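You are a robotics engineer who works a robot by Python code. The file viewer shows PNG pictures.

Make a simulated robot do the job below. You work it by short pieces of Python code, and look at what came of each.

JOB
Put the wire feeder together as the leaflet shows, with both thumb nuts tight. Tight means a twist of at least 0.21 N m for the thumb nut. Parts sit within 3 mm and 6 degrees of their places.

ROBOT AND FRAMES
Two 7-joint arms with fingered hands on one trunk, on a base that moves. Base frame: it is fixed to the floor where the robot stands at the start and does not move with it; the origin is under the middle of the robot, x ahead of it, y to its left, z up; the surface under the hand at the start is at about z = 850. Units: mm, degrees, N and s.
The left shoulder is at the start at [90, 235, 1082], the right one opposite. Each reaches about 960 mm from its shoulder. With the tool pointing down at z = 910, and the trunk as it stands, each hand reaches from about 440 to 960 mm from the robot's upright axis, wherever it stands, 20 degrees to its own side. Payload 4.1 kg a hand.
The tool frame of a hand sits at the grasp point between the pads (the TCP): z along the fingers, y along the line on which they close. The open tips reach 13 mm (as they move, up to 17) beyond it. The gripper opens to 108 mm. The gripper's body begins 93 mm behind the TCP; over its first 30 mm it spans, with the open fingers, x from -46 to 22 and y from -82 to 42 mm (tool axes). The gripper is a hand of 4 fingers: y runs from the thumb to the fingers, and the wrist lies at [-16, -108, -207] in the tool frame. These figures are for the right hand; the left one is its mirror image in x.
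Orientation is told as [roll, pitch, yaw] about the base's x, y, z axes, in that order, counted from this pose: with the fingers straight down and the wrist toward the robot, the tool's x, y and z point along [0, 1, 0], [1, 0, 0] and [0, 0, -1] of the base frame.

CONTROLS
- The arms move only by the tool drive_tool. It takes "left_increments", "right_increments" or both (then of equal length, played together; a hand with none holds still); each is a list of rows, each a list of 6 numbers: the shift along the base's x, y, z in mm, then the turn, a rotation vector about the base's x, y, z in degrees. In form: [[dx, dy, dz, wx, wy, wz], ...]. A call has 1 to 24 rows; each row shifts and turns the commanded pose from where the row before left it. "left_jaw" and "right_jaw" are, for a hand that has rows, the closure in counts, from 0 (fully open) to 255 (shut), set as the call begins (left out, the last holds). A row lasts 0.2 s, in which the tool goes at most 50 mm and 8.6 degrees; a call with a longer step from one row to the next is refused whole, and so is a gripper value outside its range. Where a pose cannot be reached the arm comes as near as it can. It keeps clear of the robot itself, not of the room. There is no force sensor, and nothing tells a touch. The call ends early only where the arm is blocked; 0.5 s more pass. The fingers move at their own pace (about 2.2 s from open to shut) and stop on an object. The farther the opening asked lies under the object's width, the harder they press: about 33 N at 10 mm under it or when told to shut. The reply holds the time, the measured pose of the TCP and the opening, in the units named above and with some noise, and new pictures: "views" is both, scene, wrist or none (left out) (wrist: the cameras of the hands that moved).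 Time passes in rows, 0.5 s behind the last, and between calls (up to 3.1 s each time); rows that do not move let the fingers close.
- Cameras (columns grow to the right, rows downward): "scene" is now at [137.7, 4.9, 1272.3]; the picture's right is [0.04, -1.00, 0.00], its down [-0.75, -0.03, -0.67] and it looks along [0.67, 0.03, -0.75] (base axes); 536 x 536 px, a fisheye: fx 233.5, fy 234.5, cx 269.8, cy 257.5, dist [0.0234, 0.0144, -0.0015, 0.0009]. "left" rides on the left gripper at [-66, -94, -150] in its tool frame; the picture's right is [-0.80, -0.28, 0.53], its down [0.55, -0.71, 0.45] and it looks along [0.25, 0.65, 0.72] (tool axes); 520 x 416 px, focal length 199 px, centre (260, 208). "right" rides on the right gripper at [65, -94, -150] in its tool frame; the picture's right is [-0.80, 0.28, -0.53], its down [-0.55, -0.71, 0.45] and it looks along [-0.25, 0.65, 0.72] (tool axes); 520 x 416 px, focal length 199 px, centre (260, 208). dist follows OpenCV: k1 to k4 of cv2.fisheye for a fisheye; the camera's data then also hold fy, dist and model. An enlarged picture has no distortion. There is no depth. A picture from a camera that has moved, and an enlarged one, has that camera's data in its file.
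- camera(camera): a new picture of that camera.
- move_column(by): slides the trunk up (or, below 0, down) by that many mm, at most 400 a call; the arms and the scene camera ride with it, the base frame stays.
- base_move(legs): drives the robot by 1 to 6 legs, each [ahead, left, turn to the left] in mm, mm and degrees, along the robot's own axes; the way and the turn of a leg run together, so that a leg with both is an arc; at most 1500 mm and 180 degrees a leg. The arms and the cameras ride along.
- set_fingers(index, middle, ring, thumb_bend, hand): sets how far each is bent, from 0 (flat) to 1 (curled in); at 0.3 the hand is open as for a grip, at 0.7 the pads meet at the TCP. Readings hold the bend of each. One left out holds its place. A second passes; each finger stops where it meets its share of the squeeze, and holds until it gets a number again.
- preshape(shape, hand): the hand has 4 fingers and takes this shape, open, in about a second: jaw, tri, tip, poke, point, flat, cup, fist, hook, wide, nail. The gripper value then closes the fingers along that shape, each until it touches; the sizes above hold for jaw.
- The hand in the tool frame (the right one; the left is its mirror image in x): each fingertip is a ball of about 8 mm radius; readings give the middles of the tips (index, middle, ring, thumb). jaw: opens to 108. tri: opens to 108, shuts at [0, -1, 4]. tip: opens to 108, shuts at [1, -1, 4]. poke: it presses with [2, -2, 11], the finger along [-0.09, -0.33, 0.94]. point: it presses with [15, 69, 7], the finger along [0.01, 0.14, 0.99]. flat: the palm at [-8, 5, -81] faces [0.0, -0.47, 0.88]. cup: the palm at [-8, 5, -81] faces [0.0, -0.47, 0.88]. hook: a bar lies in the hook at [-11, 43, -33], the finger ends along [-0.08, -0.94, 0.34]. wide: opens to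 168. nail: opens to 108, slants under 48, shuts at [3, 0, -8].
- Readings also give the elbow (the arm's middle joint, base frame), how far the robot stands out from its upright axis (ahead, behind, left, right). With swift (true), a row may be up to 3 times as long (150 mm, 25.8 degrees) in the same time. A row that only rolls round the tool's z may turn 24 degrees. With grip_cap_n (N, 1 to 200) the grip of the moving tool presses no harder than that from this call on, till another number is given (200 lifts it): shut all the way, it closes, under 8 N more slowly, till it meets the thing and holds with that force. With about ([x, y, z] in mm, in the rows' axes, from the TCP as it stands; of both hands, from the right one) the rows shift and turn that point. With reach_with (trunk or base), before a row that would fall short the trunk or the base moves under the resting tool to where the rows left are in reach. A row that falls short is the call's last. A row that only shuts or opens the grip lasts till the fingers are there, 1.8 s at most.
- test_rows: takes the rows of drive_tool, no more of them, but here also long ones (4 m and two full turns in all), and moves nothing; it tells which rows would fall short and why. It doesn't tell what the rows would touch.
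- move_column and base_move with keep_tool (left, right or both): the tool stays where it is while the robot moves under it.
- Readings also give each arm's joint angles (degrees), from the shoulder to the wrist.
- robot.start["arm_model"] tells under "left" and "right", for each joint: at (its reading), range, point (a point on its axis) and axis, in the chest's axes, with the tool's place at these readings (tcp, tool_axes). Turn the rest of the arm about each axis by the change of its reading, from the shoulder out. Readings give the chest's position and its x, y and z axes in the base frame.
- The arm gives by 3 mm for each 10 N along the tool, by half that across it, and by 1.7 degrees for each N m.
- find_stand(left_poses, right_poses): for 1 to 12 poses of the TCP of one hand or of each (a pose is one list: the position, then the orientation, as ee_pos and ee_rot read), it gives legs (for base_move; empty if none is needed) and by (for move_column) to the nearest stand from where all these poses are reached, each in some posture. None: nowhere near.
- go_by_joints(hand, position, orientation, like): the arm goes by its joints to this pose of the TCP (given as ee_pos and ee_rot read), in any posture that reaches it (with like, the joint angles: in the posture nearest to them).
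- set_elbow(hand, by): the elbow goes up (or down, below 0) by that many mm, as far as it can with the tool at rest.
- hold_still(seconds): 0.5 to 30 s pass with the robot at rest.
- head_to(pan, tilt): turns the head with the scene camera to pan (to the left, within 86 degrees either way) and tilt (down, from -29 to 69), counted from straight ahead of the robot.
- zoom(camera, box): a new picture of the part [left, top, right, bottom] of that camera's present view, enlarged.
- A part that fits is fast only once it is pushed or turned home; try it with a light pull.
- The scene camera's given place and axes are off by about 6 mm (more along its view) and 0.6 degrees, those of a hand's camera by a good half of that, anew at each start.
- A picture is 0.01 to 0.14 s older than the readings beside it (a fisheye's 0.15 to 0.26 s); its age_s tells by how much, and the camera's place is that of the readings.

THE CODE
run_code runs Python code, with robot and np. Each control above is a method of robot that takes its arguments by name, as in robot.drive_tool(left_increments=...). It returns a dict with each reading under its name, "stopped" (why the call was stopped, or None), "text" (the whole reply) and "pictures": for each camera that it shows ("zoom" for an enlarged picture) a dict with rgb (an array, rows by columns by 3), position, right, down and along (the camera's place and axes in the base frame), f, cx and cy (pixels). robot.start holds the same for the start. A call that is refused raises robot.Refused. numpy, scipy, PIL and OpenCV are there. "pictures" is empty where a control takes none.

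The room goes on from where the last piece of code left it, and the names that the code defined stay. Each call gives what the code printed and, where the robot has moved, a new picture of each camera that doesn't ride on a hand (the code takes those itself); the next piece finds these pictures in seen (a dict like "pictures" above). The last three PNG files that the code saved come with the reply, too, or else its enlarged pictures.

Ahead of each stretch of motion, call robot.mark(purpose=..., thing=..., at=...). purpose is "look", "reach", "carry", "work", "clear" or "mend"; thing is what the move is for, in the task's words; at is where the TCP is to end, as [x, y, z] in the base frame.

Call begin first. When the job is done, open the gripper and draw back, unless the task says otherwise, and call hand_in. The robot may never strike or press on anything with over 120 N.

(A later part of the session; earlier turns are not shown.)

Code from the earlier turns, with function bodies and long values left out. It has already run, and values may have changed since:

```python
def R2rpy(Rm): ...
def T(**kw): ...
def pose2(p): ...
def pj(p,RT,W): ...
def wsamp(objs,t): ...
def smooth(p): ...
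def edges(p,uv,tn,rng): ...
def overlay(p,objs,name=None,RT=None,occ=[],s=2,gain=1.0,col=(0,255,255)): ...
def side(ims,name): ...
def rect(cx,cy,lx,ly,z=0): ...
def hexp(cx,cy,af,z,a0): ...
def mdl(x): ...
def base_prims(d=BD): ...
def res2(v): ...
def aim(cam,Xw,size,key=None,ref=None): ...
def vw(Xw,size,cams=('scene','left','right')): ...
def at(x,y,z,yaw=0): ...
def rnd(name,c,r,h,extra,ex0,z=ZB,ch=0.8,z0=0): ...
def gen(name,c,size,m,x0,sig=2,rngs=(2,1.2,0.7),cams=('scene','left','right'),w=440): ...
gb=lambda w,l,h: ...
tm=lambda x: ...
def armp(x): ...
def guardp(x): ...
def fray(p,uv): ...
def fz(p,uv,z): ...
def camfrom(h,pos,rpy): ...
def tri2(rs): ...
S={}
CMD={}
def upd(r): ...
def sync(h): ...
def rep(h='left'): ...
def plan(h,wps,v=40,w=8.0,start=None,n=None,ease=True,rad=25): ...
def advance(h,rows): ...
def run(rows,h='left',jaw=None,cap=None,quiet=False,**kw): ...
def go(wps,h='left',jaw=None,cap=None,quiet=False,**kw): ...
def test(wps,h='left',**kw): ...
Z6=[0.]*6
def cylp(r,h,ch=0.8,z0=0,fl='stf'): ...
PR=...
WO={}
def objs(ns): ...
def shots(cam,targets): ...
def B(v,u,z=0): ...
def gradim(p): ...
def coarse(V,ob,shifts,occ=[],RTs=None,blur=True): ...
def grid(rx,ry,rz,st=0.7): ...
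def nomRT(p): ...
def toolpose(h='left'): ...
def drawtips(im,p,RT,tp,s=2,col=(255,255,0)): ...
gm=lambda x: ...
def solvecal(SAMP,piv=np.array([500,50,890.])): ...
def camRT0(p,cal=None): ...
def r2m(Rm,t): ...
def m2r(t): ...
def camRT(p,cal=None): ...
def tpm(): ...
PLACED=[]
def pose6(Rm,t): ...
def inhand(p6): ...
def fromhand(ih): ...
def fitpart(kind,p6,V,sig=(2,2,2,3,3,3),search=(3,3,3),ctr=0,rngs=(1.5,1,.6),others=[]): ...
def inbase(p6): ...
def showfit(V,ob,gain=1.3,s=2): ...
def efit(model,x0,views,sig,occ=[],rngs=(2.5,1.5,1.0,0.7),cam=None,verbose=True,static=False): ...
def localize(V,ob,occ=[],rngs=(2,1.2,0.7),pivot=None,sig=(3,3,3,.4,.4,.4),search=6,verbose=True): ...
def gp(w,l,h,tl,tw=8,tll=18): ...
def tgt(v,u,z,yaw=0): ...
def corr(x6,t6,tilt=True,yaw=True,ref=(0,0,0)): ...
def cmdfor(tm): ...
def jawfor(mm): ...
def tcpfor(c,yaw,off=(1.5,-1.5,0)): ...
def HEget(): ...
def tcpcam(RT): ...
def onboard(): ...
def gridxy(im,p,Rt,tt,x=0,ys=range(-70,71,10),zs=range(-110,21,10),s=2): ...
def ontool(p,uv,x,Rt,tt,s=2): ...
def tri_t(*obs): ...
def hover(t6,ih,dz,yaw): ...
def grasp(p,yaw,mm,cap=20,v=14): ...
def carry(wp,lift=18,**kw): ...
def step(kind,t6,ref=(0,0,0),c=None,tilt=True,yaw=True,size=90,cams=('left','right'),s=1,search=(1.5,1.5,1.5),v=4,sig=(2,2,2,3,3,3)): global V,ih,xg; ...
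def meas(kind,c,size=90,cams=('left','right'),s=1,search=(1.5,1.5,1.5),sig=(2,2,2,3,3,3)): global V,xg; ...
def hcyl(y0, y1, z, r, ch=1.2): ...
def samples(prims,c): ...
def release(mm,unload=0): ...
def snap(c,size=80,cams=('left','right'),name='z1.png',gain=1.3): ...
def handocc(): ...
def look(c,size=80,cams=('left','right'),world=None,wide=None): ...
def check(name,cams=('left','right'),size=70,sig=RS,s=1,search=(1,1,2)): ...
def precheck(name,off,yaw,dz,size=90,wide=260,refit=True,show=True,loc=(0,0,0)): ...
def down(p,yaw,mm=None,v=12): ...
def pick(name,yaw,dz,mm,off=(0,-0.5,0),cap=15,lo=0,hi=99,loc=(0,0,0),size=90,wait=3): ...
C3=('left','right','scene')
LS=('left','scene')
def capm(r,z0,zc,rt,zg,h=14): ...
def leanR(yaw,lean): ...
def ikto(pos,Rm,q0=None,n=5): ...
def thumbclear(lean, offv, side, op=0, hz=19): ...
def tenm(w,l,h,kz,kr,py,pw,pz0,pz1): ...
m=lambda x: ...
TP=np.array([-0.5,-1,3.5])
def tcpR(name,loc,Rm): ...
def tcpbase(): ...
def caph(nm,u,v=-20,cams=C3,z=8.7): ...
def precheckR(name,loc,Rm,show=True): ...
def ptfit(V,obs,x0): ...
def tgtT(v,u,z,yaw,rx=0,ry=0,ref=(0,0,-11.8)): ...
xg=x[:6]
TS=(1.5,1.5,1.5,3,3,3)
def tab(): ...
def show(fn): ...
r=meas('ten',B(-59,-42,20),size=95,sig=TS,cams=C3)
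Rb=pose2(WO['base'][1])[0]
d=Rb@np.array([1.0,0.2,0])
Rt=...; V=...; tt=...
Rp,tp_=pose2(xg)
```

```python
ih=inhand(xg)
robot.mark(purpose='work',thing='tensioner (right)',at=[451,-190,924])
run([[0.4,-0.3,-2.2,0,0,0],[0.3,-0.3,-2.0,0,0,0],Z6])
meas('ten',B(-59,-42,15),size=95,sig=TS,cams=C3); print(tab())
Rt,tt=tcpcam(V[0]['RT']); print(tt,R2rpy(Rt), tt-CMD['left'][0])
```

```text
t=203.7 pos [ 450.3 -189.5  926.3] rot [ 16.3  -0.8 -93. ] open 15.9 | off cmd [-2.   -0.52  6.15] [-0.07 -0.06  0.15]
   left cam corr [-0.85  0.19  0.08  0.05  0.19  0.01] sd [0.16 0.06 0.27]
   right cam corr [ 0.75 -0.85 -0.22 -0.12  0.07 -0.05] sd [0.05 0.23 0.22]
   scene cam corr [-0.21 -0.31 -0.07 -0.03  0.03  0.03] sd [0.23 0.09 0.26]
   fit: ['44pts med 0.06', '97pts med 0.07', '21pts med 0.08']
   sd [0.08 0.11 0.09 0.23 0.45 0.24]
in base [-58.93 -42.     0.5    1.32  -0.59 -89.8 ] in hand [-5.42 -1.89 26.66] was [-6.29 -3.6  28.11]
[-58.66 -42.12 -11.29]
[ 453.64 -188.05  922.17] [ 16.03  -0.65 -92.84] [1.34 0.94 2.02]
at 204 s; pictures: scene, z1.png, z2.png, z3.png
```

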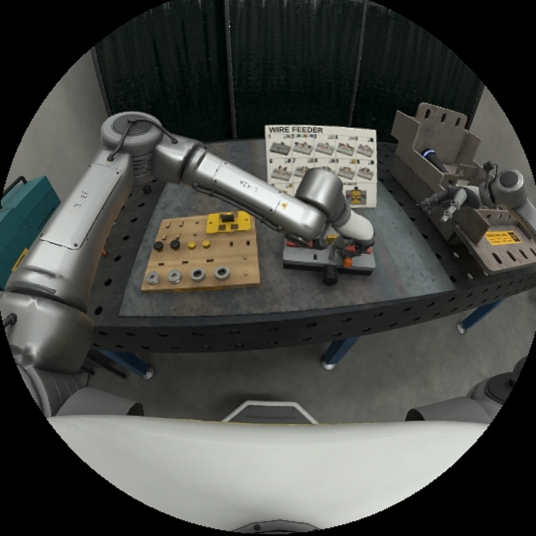

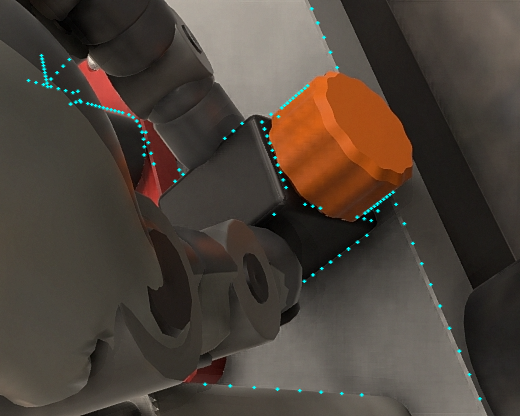

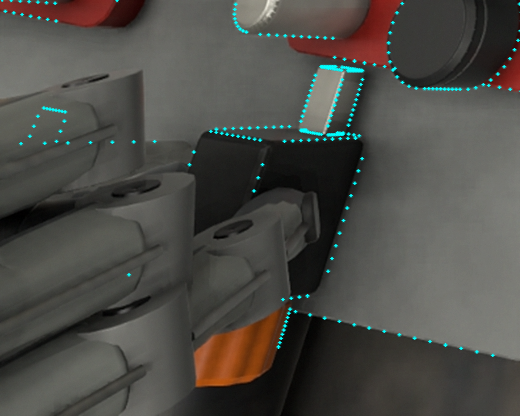

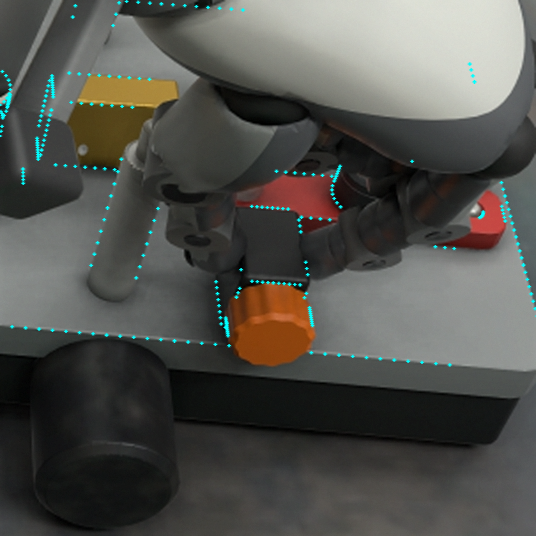

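```python
ih=inhand(xg)
run([[0,0,-1.8,0,0,0],Z6])
meas('ten',B(-59,-42,15),size=95,sig=TS,cams=C3); print(tab())
Rt,tt=tcpcam(V[0]['RT']); print(tt,R2rpy(Rt), tt-CMD['left'][0])
ih=inhand(xg)
run([[0,0,4.5,0,0,0],[0,0,3.2,0,0,0],Z6])
meas('ten',B(-59,-42,15),size=95,sig=TS,cams=C3); print(tab())
Rt,tt=tcpcam(V[0]['RT']); print(tt,R2rpy(Rt), tt-CMD['left'][0])
```

```text
t=204.2 pos [ 450.3 -189.5  926.1] rot [ 16.3  -0.8 -93. ] open 16.3 | off cmd [-2.   -0.52  7.75] [-0.07 -0.06  0.15]
   left cam corr [-0.93  0.12  0.18  0.04  0.22  0.  ] sd [0.16 0.06 0.26]
   right cam corr [ 0.76 -0.83 -0.28 -0.1   0.07 -0.05] sd [0.05 0.24 0.22]
   scene cam corr [-0.35 -0.18  0.05 -0.02 -0.08  0.03] sd [0.24 0.09 0.27]
   fit: ['32pts med 0.03', '93pts med 0.08', '18pts med 0.18']
   sd [0.09 0.12 0.09 0.23 0.47 0.25]
in base [-58.79 -42.04   0.51   1.23  -0.55 -89.74] in hand [-5.23 -1.84 26.5 ] was [-5.42 -1.89 26.66]
[-58.53 -42.15 -11.29]
[ 453.63 -188.14  922.03] [ 16.03  -0.67 -92.84] [1.33 0.85 3.69]
t=205.2 pos [ 450.6 -190.   929.3] rot [ 16.2  -0.7 -93. ] open 16.2 | off cmd [-1.7  -1.02  3.25] [0.03 0.04 0.15]
   left cam corr [-0.88 -0.51 -0.32  0.11  0.27 -0.02] sd [0.15 0.06 0.24]
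   right cam corr [ 0.81 -0.73 -0.36 -0.1   0.07 -0.04] sd [0.05 0.24 0.23]
   scene cam corr [-0.46 -0.31 -0.06 -0.05 -0.05  0.03] sd [0.23 0.09 0.25]
   fit: ['43pts med 0.07', '81pts med 0.08', '17pts med 0.17']
   sd [0.1  0.16 0.1  0.24 0.74 0.27]
in base [-59.27 -41.87   3.29   1.81  -0.39 -90.65] in hand [-6.06 -2.47 26.68] was [-5.23 -1.84 26.5 ]
[-58.89 -41.95  -8.5 ]
[ 452.54 -188.4   925.22] [ 15.78  -0.55 -92.88] [ 0.24  0.59 -0.83]
at 205 s; pictures: scene, z1.png, z2.png, z3.png
```

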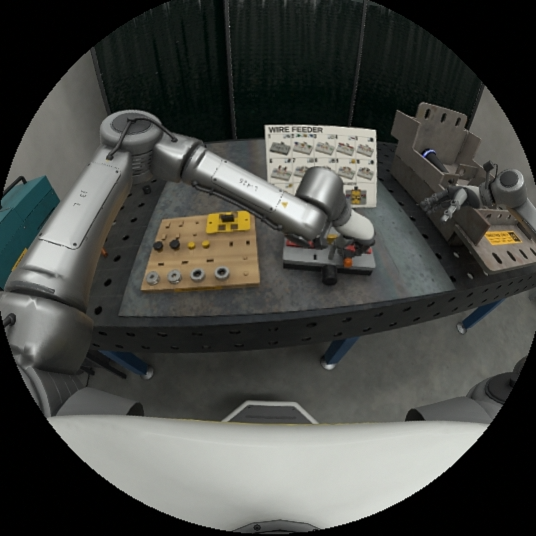

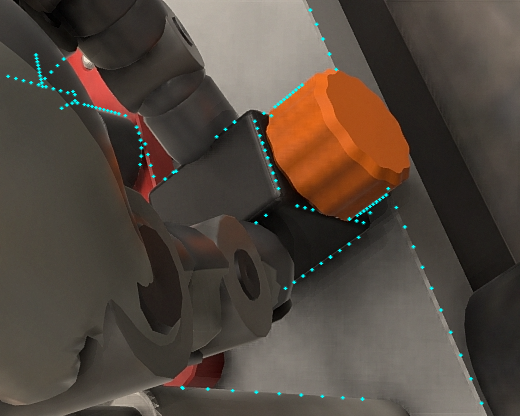

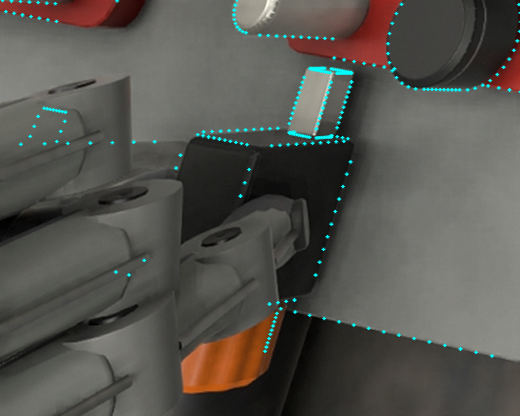

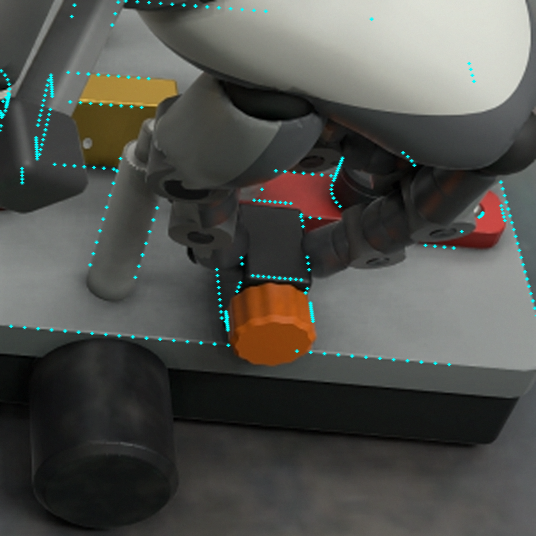

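```python
import glob,os
print(sorted([f for f in glob.glob('*.png') if 'zoom' not in f and not f[0].isdigit()])[:60])
from PIL import Image
a=robot.zoom(camera='scene',box=[262,120,382,215])['pictures']['zoom']['rgb']
Image.fromarray(a).resize((1200,int(1200*a.shape[0]/a.shape[1])),Image.LANCZOS).save('z1.png')
r=robot.camera(camera='left')['pictures']; Image.fromarray(r['left']['rgb']).save('z2.png')
r=robot.camera(camera='right')['pictures']; Image.fromarray(r['right']['rgb']).save('z3.png')
```

```text
['z1.png', 'z2.png', 'z3.png']
at 205 s; pictures: z1.png, z2.png, z3.png
```

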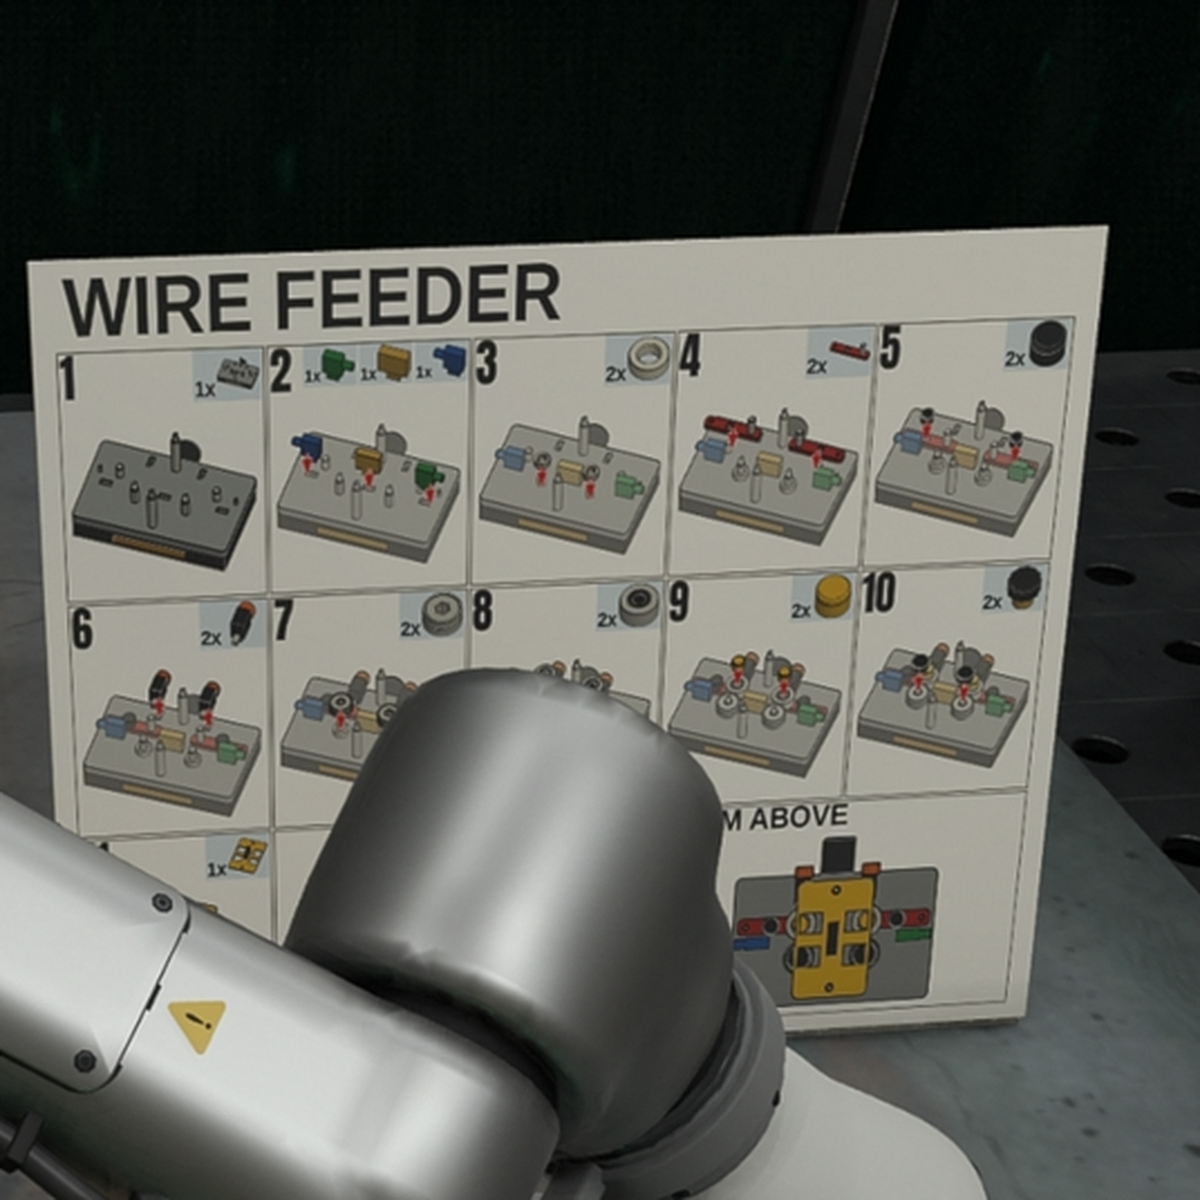

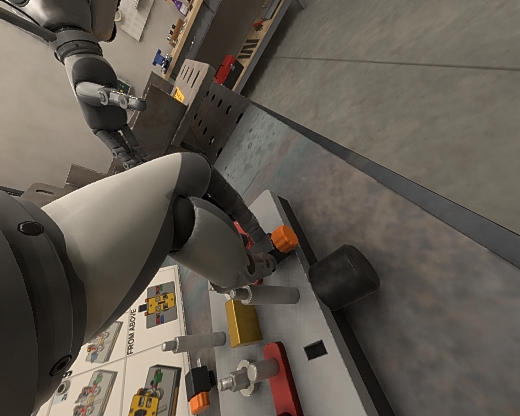

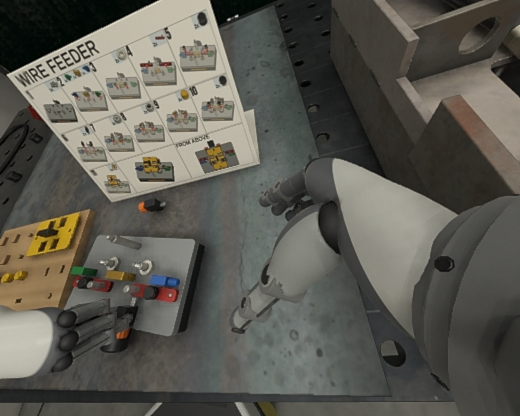

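```python
ih=inhand(xg)
print(CMD['left'][0])
run([[0.3,0,-4,0,0,0],[0.3,0,-4,0,0,0],[0,0,-2.3,0,0,0],Z6])
meas('ten',B(-59,-42,15),size=95,sig=TS,cams=C3); print(tab())
Rt,tt=tcpcam(V[0]['RT']); print(tt,R2rpy(Rt), tt-CMD['left'][0])
```

```text
[ 452.3  -188.98  926.05]
t=206.1 pos [ 451.7 -189.6  925.9] rot [ 16.5  -0.9 -93.1] open 16.6 | off cmd [-1.2  -0.62 10.15] [-0.18 -0.25  0.05]
   left cam corr [-0.68  0.25 -1.42  0.05  0.28  0.05] sd [0.17 0.07 0.29]
   right cam corr [-0.88 -0.9   0.33 -0.02  0.09  0.01] sd [0.05 0.23 0.23]
   scene cam corr [ 0.09 -0.39 -0.29 -0.02 -0.18  0.07] sd [0.24 0.09 0.26]
   fit: ['41pts med 0.06', '90pts med 0.05', '25pts med 0.05']
   sd [0.08 0.14 0.1  0.25 0.61 0.25]
in base [-59.08 -42.06   0.58   1.21   0.22 -89.82] in hand [-6.87 -1.9  25.73] was [-6.06 -2.47 26.68]
[-58.83 -42.01 -11.21]
[ 453.46 -188.19  921.9 ] [ 16.07  -0.77 -92.87] [0.56 0.79 6.15]
at 206 s; pictures: scene, z1.png, z2.png, z3.png
```

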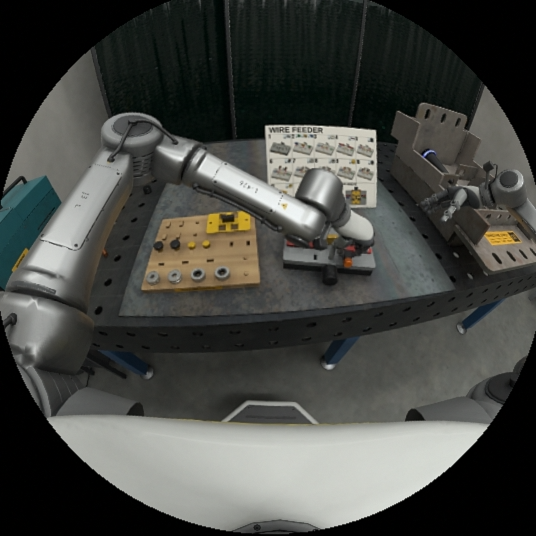

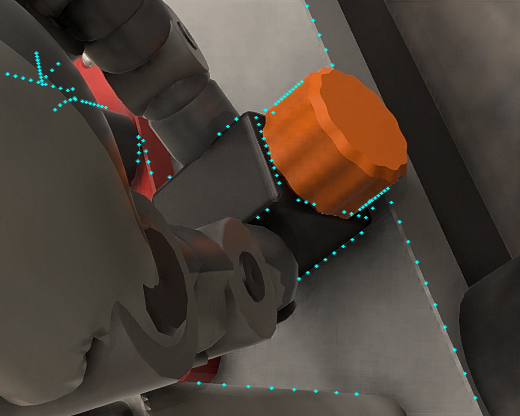

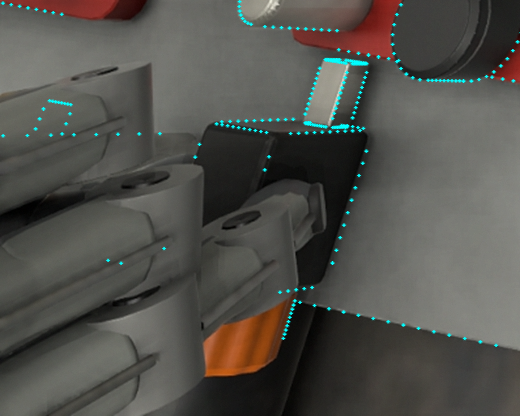

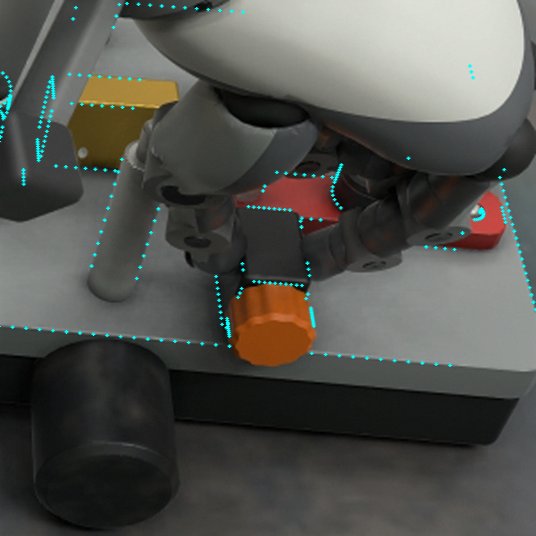

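```python
robot.mark(purpose='clear',thing='tensioner (right)',at=[450,-191,1000])
run([[0,0,6.6,0,0,0]],quiet=True)
run([[0,-1.0,0,0,0,0]],jaw=jawfor(25),cap=200); print(S['left_fingertips'])
snap(B(-59,-30,30),size=110,cams=C3,name='z1.png')
WO['T1']=('ten',tgt(-59,-42,0,-90)); PLACED.append('T1')
import types
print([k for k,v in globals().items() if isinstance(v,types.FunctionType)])
print(LS)
```

```text
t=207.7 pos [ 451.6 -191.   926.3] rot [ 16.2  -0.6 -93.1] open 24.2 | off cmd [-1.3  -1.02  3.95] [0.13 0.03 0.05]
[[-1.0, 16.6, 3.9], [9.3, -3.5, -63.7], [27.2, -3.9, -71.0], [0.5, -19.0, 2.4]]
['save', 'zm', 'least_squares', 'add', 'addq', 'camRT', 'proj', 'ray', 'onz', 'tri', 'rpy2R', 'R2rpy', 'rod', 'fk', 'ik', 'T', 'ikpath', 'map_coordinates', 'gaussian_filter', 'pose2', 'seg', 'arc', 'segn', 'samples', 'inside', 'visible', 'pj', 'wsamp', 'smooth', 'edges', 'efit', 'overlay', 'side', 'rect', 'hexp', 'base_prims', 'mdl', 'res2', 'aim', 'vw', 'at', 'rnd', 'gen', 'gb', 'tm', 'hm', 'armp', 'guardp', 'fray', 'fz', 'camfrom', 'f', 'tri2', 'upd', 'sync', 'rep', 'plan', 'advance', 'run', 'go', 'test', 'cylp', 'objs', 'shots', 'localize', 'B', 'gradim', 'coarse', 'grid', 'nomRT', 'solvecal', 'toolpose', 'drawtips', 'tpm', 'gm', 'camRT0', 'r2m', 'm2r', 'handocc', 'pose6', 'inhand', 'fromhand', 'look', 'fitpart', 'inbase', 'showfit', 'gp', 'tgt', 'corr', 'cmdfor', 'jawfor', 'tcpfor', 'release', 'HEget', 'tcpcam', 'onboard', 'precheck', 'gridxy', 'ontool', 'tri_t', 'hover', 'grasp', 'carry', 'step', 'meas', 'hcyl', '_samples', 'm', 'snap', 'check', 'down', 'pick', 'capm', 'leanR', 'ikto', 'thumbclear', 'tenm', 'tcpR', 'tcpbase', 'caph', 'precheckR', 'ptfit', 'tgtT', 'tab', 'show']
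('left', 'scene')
at 208 s; pictures: scene, z1.png
```

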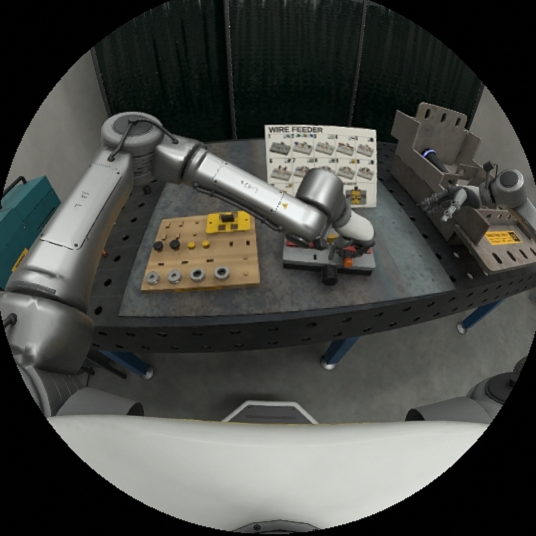

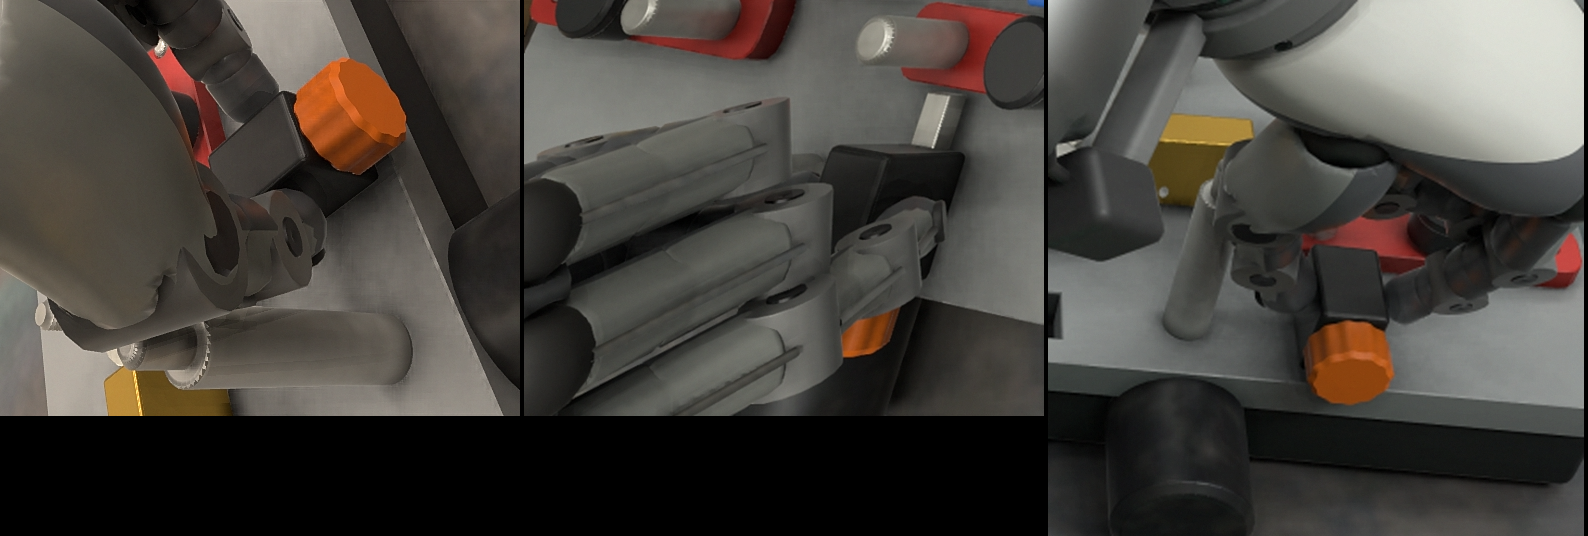

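```python
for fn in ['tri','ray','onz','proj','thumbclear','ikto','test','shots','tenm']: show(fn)
ps=robot.camera(camera='scene')['pictures']['scene']; pr=robot.camera(camera='right')['pictures']['right']
print({k:v for k,v in ps.items() if k!='rgb'})
Image.fromarray(pr['rgb']).resize((1560,1248),Image.LANCZOS).save('z1.png')
Image.fromarray(ps['rgb'][100:300,240:400]).resize((960,1200),Image.LANCZOS).save('z2.png')
```

```text
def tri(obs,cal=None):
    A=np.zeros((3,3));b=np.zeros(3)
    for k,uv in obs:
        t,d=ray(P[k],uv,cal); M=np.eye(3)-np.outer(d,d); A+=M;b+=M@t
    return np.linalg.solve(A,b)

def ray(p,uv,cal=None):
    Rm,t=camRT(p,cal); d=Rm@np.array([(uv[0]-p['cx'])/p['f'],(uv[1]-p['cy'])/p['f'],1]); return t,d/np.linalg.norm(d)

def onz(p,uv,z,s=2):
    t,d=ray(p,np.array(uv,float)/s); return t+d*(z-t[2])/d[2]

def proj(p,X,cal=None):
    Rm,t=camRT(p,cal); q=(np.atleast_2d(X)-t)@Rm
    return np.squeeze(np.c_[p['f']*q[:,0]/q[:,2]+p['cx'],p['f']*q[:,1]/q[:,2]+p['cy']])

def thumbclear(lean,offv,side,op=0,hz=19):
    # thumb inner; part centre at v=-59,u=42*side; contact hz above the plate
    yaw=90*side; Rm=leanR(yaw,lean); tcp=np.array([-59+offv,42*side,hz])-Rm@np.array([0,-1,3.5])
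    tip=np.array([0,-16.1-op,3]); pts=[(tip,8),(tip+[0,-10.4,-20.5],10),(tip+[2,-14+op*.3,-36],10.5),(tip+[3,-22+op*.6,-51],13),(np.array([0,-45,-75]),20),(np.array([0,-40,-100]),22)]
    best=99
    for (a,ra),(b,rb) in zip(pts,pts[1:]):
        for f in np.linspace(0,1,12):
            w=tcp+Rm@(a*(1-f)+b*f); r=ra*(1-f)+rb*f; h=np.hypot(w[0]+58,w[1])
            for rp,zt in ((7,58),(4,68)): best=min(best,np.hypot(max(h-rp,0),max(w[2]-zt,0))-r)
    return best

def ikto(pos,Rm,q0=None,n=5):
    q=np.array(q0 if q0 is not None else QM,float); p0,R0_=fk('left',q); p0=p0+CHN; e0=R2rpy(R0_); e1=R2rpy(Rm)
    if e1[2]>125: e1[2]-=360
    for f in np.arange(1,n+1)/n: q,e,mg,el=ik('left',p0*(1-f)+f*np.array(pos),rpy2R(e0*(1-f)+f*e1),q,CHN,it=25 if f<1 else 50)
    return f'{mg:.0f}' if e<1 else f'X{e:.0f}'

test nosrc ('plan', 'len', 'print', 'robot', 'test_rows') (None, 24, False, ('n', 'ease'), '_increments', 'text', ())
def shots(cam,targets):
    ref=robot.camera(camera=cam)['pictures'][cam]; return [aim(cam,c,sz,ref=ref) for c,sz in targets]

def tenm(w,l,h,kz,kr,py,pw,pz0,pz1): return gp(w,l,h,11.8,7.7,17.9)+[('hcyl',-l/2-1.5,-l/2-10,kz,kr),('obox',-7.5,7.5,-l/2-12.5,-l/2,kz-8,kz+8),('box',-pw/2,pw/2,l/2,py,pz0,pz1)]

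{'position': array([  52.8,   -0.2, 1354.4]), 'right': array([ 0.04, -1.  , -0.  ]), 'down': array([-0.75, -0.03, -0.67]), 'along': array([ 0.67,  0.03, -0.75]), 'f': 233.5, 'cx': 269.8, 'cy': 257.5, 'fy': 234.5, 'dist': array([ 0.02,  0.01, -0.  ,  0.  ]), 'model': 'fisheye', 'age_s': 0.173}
at 208 s; pictures: z1.png, z2.png
```

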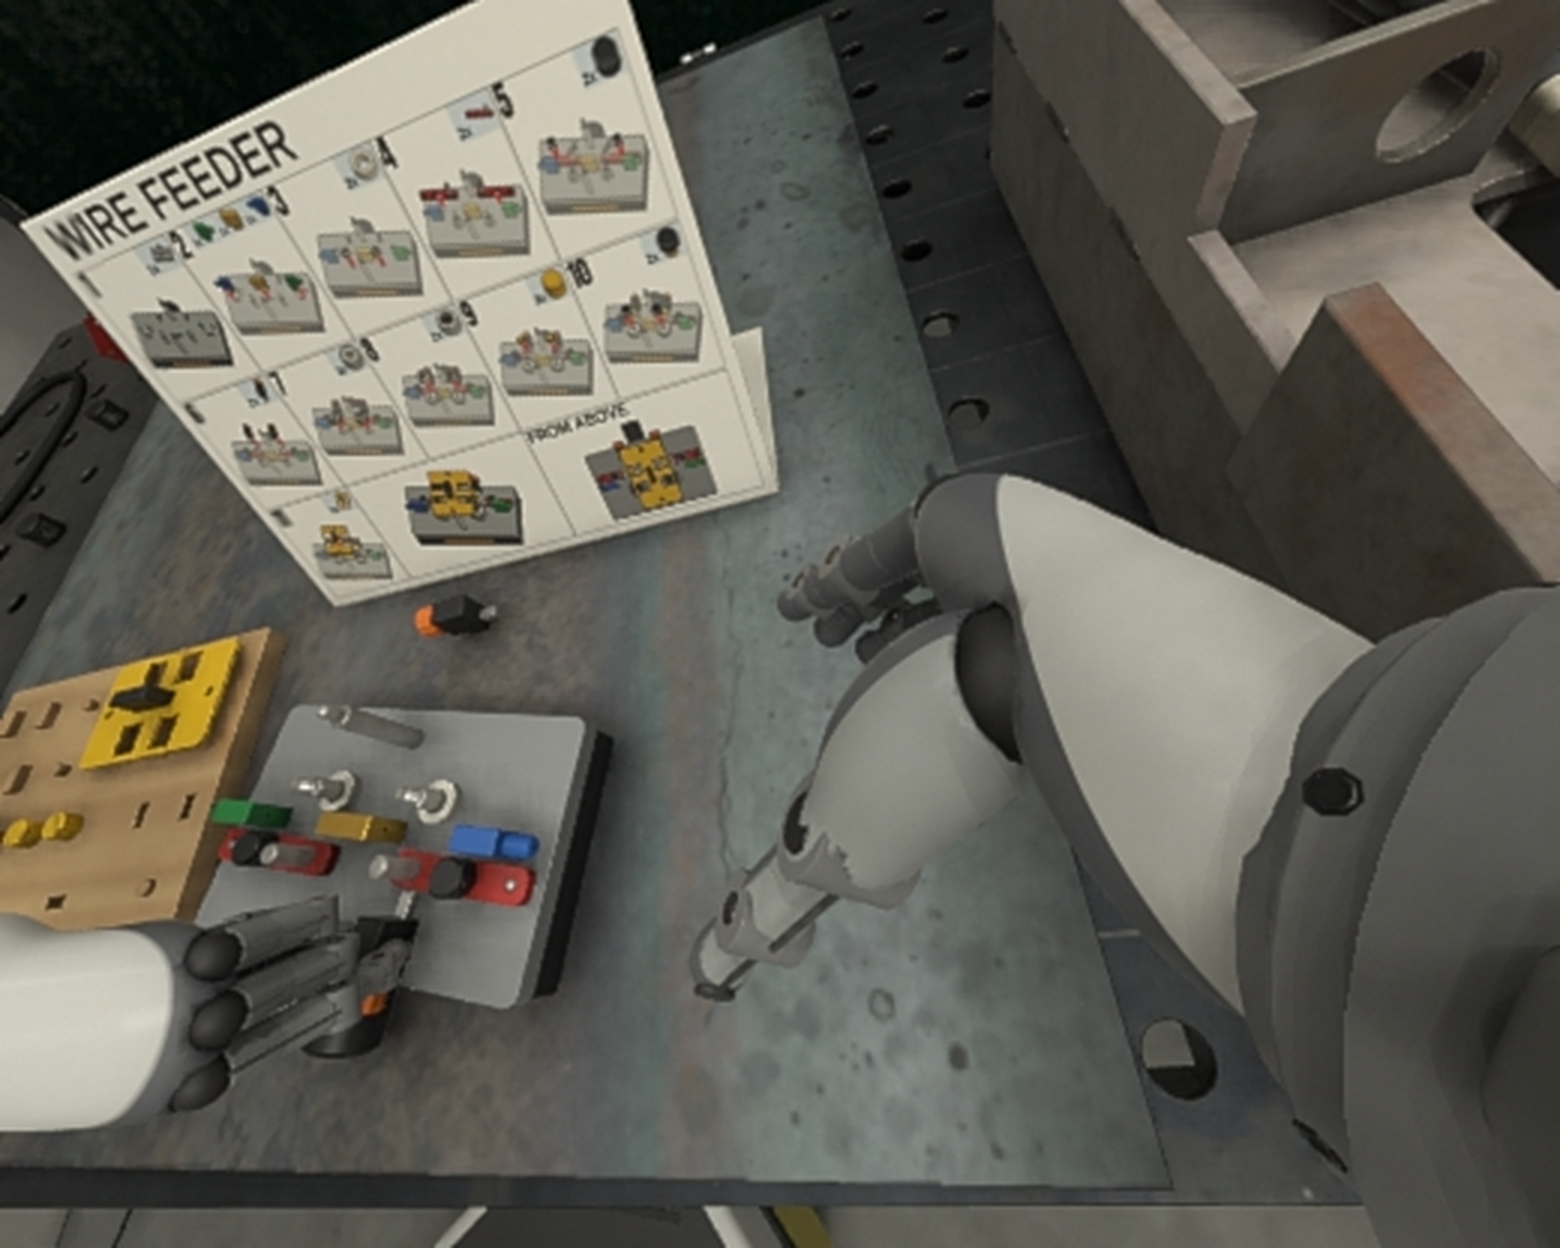

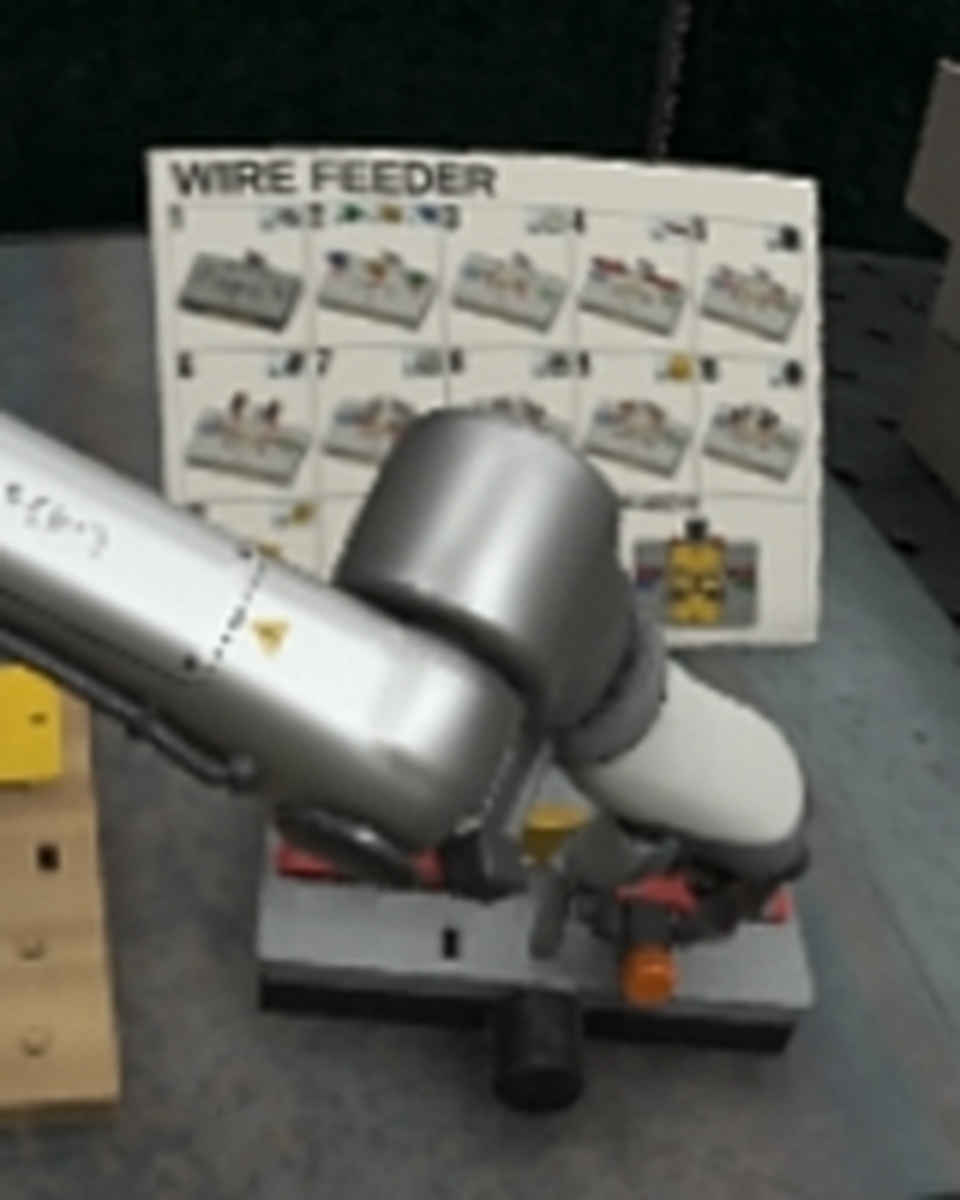

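```python
def rawray(p,uv):
    Rm=np.c_[p['right'],p['down'],p['along']]
    if p.get('model')=='fisheye':
        x=(uv[0]-p['cx'])/p['f']; y=(uv[1]-p['cy'])/p['fy']; td=np.hypot(x,y); th=td
        for _ in range(10): th=td/(1+0.0234*th**2+0.0144*th**4-0.0015*th**6+0.0009*th**8)
        d=np.array([x/td*np.sin(th),y/td*np.sin(th),np.cos(th)])
    else: d=np.array([(uv[0]-p['cx'])/p['f'],(uv[1]-p['cy'])/p['f'],1])
    d=Rm@d; return np.array(p['position']),d/np.linalg.norm(d)
def tri_(rs):
    A=np.zeros((3,3));b=np.zeros(3)
    for t,d in rs: M=np.eye(3)-np.outer(d,d); A+=M;b+=M@t
    return np.linalg.solve(A,b)
TL=tri_([rawray(ps,(240+147/6,100+148/6)),rawray(pr,(20/3,222/3))]); BR=tri_([rawray(ps,(240+817/6,100+643/6)),rawray(pr,(778/3,491/3))])
t,d=rawray(pr,(335/3,607/3)); BL=t+d*(853-t[2])/d[2]
print(TL,BR,BL)
nl=np.cross(BR-BL,TL-BL); nl/=np.linalg.norm(nl); print(nl)
Rm=leanR(10.5,15); pT=tcpR('T2',(0,6,19),Rm); print(pT,R2rpy(Rm),TP)
for nm,q,r in [('tip',[0,24,3],8),('DIP',[0,33,-11],9),('PIP',[0,45,-36],11),('PIPring',[28,45,-45],11),('MCP',[25,42,-90],12),('MCPi',[-20,42,-90],12)]:
    w=pT+Rm@np.array(q,float); print(nm,w,(w-BL)@nl,r)
for hz in (0,25): print(ikto(cmdfor(pT+[0,0,hz]),Rm))
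for l in (12,15,18,21):
  for ov in (4,6,8): print(l,ov,round(thumbclear(l,ov,1),1),round(thumbclear(l,ov,1,op=3),1))
print('T1',thumbclear(16,-4,-1),thumbclear(16,-4,-1,op=3))
```

```text
[ 869.48   53.56 1116.92] [ 776.18 -386.67  852.79] [715.54  29.09 853.  ]
[-0.85 -0.12  0.51]
[ 683.5  -144.34  884.91] [15.   0.  10.5] [-0.5 -1.   3.5]
tip [ 706.96 -139.2   882.02] 43.024066179759785 8
DIP [ 716.47 -141.13  895.54] 42.037693033940066 9
PIP [ 729.45 -145.3   919.69] 43.77951041626688 11
PIPring [ 724.94 -121.    935.63] 52.69640015927622 11
MCP [ 724.64 -135.85  978.32] 76.50842416009849 12
MCPi [ 732.56 -178.59  966.67] 69.15934875686905 12
14
16
12 4 -4.9 -5.4
12 6 -3.1 -3.9
12 8 -1.4 -2.3
15 4 -2.9 -3.9
15 6 -1.4 -2.3
15 8 0.2 -0.6
18 4 -1.4 -2.3
18 6 0.3 -0.6
18 8 2.0 1.2
21 4 0.3 -0.5
21 6 2.0 1.3
21 8 3.8 2.8
T1 -0.8397523660887902 -1.7180028115614778
at 208 s; pictures: none, as the robot has not moved
```

```python
for l in (15,16,17):
    Rm=leanR(10.5,l); pT=tcpR('T2',(0,7,20),Rm); print(l,ikto(cmdfor(pT),Rm),thumbclear(l,7,1,hz=20))
Rm=leanR(10.5,16); pT=tcpR('T2',(0,7,20),Rm); eT=R2rpy(Rm)
c=CMD['left'][0]; e0=R2rpy(CMD['left'][1]); print(c,e0)
wps=[(c+[-2,-4,80],e0),([600,-165,1010],[16,0,-25]),(cmdfor(pT+[0,0,75]),eT),(cmdfor(pT+[0,0,26]),eT)]
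test(wps+[(cmdfor(pT),eT)])
Rp=leanR(85.4,16); pp=B(-52,42,20)-Rp@TP; print(pp,ikto(cmdfor(pp),Rp,n=10), ikto(cmdfor(pp),leanR(85.4,25),n=10))
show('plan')
```

```text
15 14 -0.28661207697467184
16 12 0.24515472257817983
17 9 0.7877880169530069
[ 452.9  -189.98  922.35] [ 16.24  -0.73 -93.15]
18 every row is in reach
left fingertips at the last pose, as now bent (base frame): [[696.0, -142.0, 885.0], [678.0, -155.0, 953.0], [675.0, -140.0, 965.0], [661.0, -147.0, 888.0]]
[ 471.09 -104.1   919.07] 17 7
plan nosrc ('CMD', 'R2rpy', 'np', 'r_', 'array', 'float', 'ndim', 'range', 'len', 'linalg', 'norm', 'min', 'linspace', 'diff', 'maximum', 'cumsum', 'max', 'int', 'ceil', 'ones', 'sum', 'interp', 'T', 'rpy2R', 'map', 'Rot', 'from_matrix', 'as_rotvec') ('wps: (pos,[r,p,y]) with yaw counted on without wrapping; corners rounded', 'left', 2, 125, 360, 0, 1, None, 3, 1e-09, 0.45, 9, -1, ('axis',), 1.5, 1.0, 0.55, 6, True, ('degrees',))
at 208 s; pictures: scene
```

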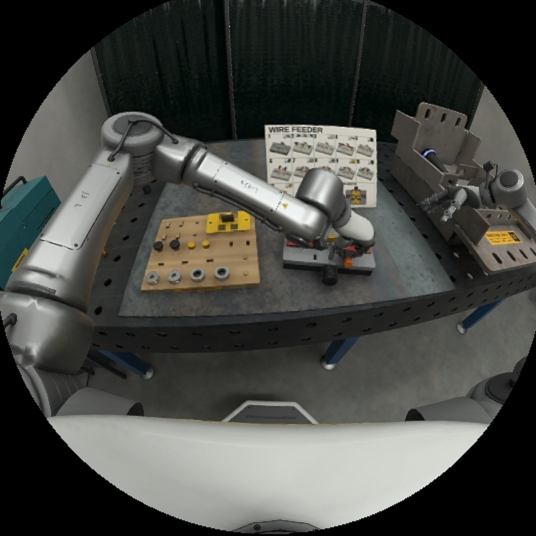

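```python
robot.mark(purpose='reach',thing='tensioner (left)',at=[float(x) for x in cmdfor(pT)])
rows=[[0,-0.5,10,0,0,0],[0,-1,22,0,0,0]]
rows+=plan('left',wps[:1]+wps[1:],start=(c+[0,-1.5,32],CMD['left'][1]),v=42,w=8.3,rad=25)+[Z6]
print(len(rows)); run(rows)
d=precheckR('T2',(0,7,20),Rm); print(d)
```

```text
19
t=212.4 pos [ 681.4 -145.3  915.1] rot [16.1 -0.3 10.4] open 23.8 | off cmd [ 0.83 -0.65  1.7 ] [ 0.15 -0.28 -0.1 ]
   corr [-0.32 -1.09  0.17 -0.32 -0.06 -0.01] tcp by camera [ 684.61 -146.34  913.33] [15.86 -0.19 10.58] by reading [ 685.52 -144.63  912.11]
   fit: ['133pts med 0.11']
   part shift [ 0.02 -0.03  0.12]
[ -0.9    0.93 -27.43]
at 212 s; pictures: scene, z1.png
```

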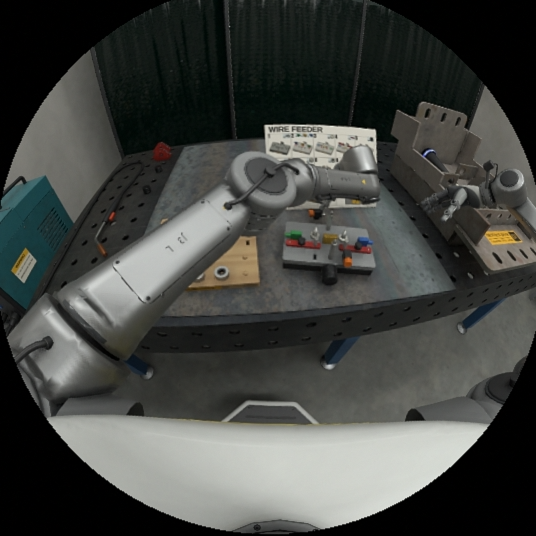

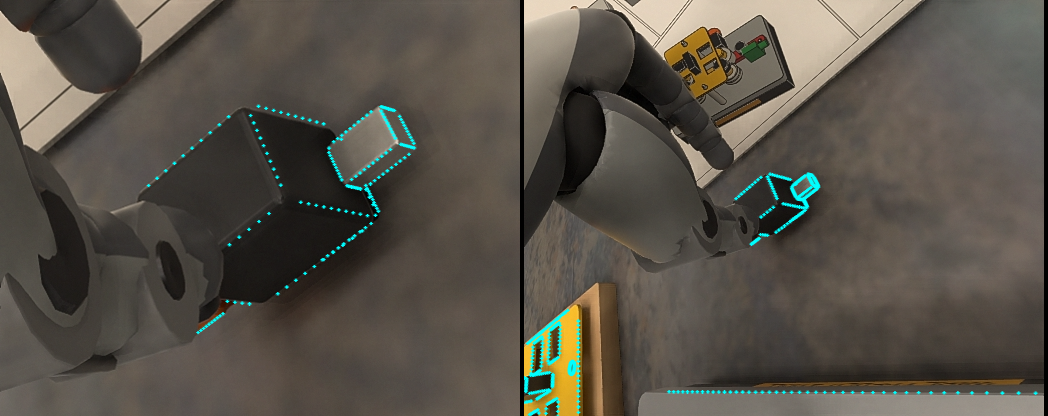

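```python
down(CMD['left'][0]+d*[0.8,0.8,1]+[0,0,0.6],eT,33)
d=precheckR('T2',(0,7,20),Rm); print(d, S['left_fingertips'])
snap(WO['T2'][1][:3]+[0,0,15],size=90,cams=C3,name='z2.png')
```

```text
t=213.4 pos [ 678.5 -144.7  888.9] rot [16.1 -0.2 10.4] open 31.0 | off cmd [-1.35 -0.79  2.33] [ 0.13 -0.18 -0.1 ]
   corr [ 0.58 -1.05  0.32 -0.31  0.23 -0.02] tcp by camera [ 682.62 -145.37  885.48] [15.97  0.14 10.63] by reading [ 682.62 -144.01  885.91]
   fit: ['132pts med 0.07']
   part shift [0.02 0.01 0.22]
[ 1.09 -0.01  0.42] [[-0.1, 24.5, 4.0], [9.1, -3.6, -50.6], [26.5, -7.2, -59.5], [1.5, -23.4, 3.7]]
at 213 s; pictures: scene, z1.png, z2.png
```

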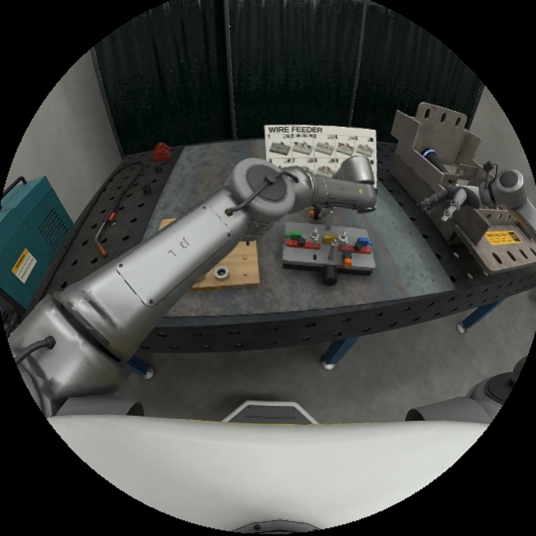

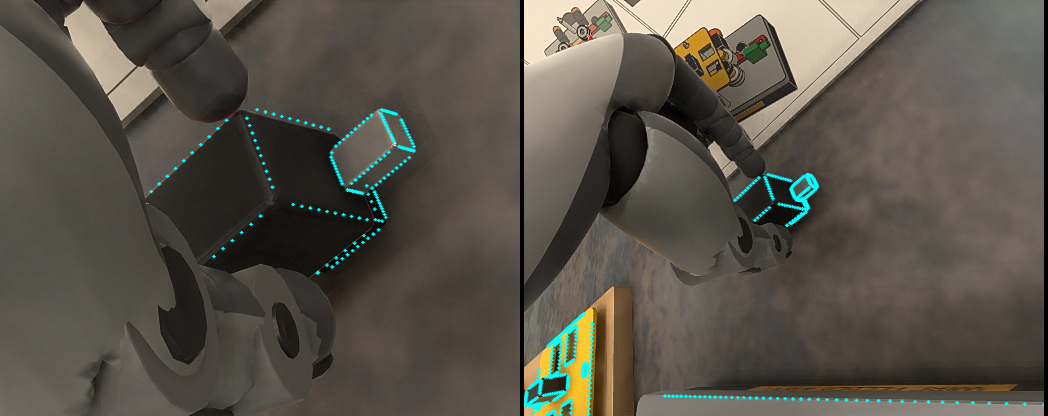

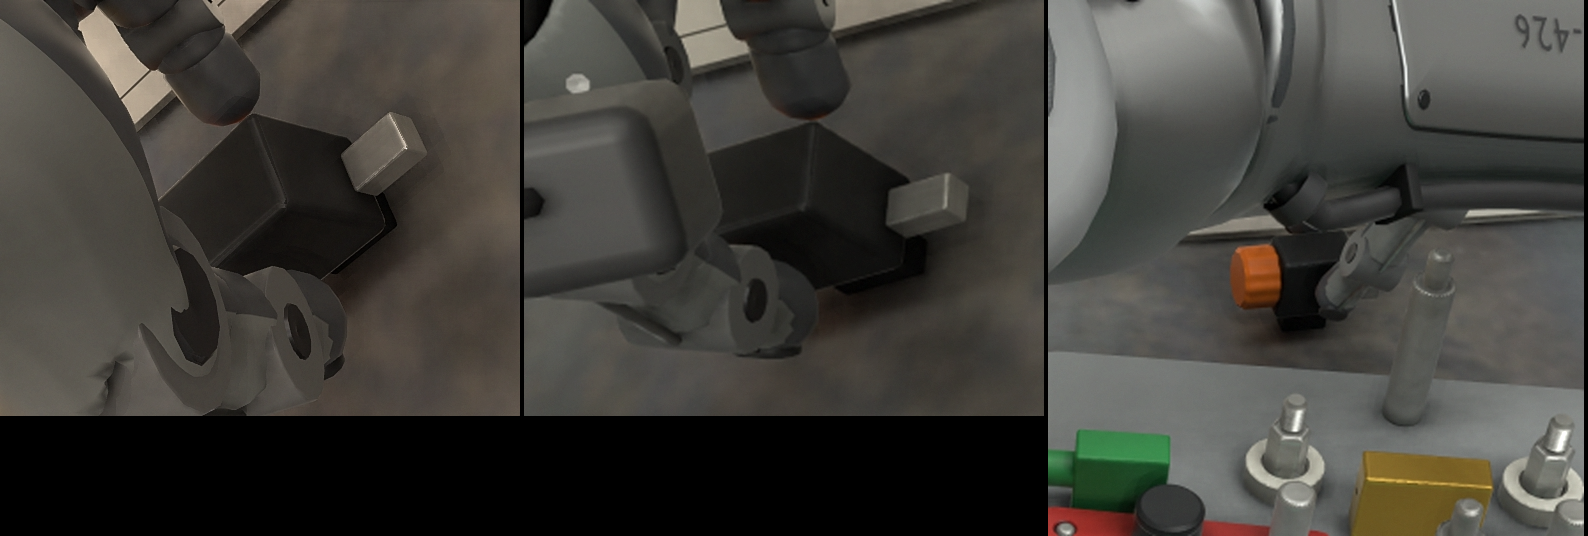

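```python
run([[0.4,0,0.2,0,0,0]]+[Z6]*3,jaw=255,cap=18); print(S['left_fingertips'])
Rt,tt=tpm(); Rp_,tp2=pose2(WO['T2'][1]); ih=(Rt.T@Rp_,Rt.T@(tp2-tt))
V=[]
for cam in C3:
    VV=shots(cam,[(WO['T2'][1][:3]+[0,0,12],90),(B(40,0,10),200),(B(0,60),170)])
    x=localize(VV,objs(onboard()+['base']) ,occ=handocc()+objs(PLACED),pivot=WO['T2'][1][:3],search=3.5,sig=(2,2,1.5,.25,.25,.25),rngs=(1.5,1,.6),verbose=False); print(cam,x); V.append(VV[0])
xg=fitpart('ten',WO['T2'][1],V,search=(1.5,1.5,1.5),sig=TS); print(xg,WO['T2'][1]); showfit(V,[(PR['ten'],pose2(xg))],s=1)
```

```text
t=215.5 pos [ 678.6 -144.7  889. ] rot [16.1 -0.2 10.4] open 14.6 | off cmd [-1.65 -0.79  2.23] [ 0.13 -0.18 -0.1 ]
[[-0.7, 16.1, 3.1], [9.0, -3.2, -63.3], [26.8, -5.3, -70.5], [-1.0, -13.3, 2.4]]
left [ 0.23  0.18 -0.98 -0.07 -0.09 -0.11]
right [-0.25  0.93 -0.96 -0.08  0.1  -0.01]
scene [-1.11 -0.08 -0.4  -0.06  0.23 -0.  ]
   fit: ['104pts med 0.07', '50pts med 0.20', '62pts med 0.15']
   sd [0.14 0.1  0.16 0.35 0.42 0.4 ]
[ 681.84 -138.66  862.55    1.6    -1.99  192.05] [ 681.35 -138.21  862.4     0.      0.    190.49]
at 216 s; pictures: scene, z1.png, z2.png, z3.png
```

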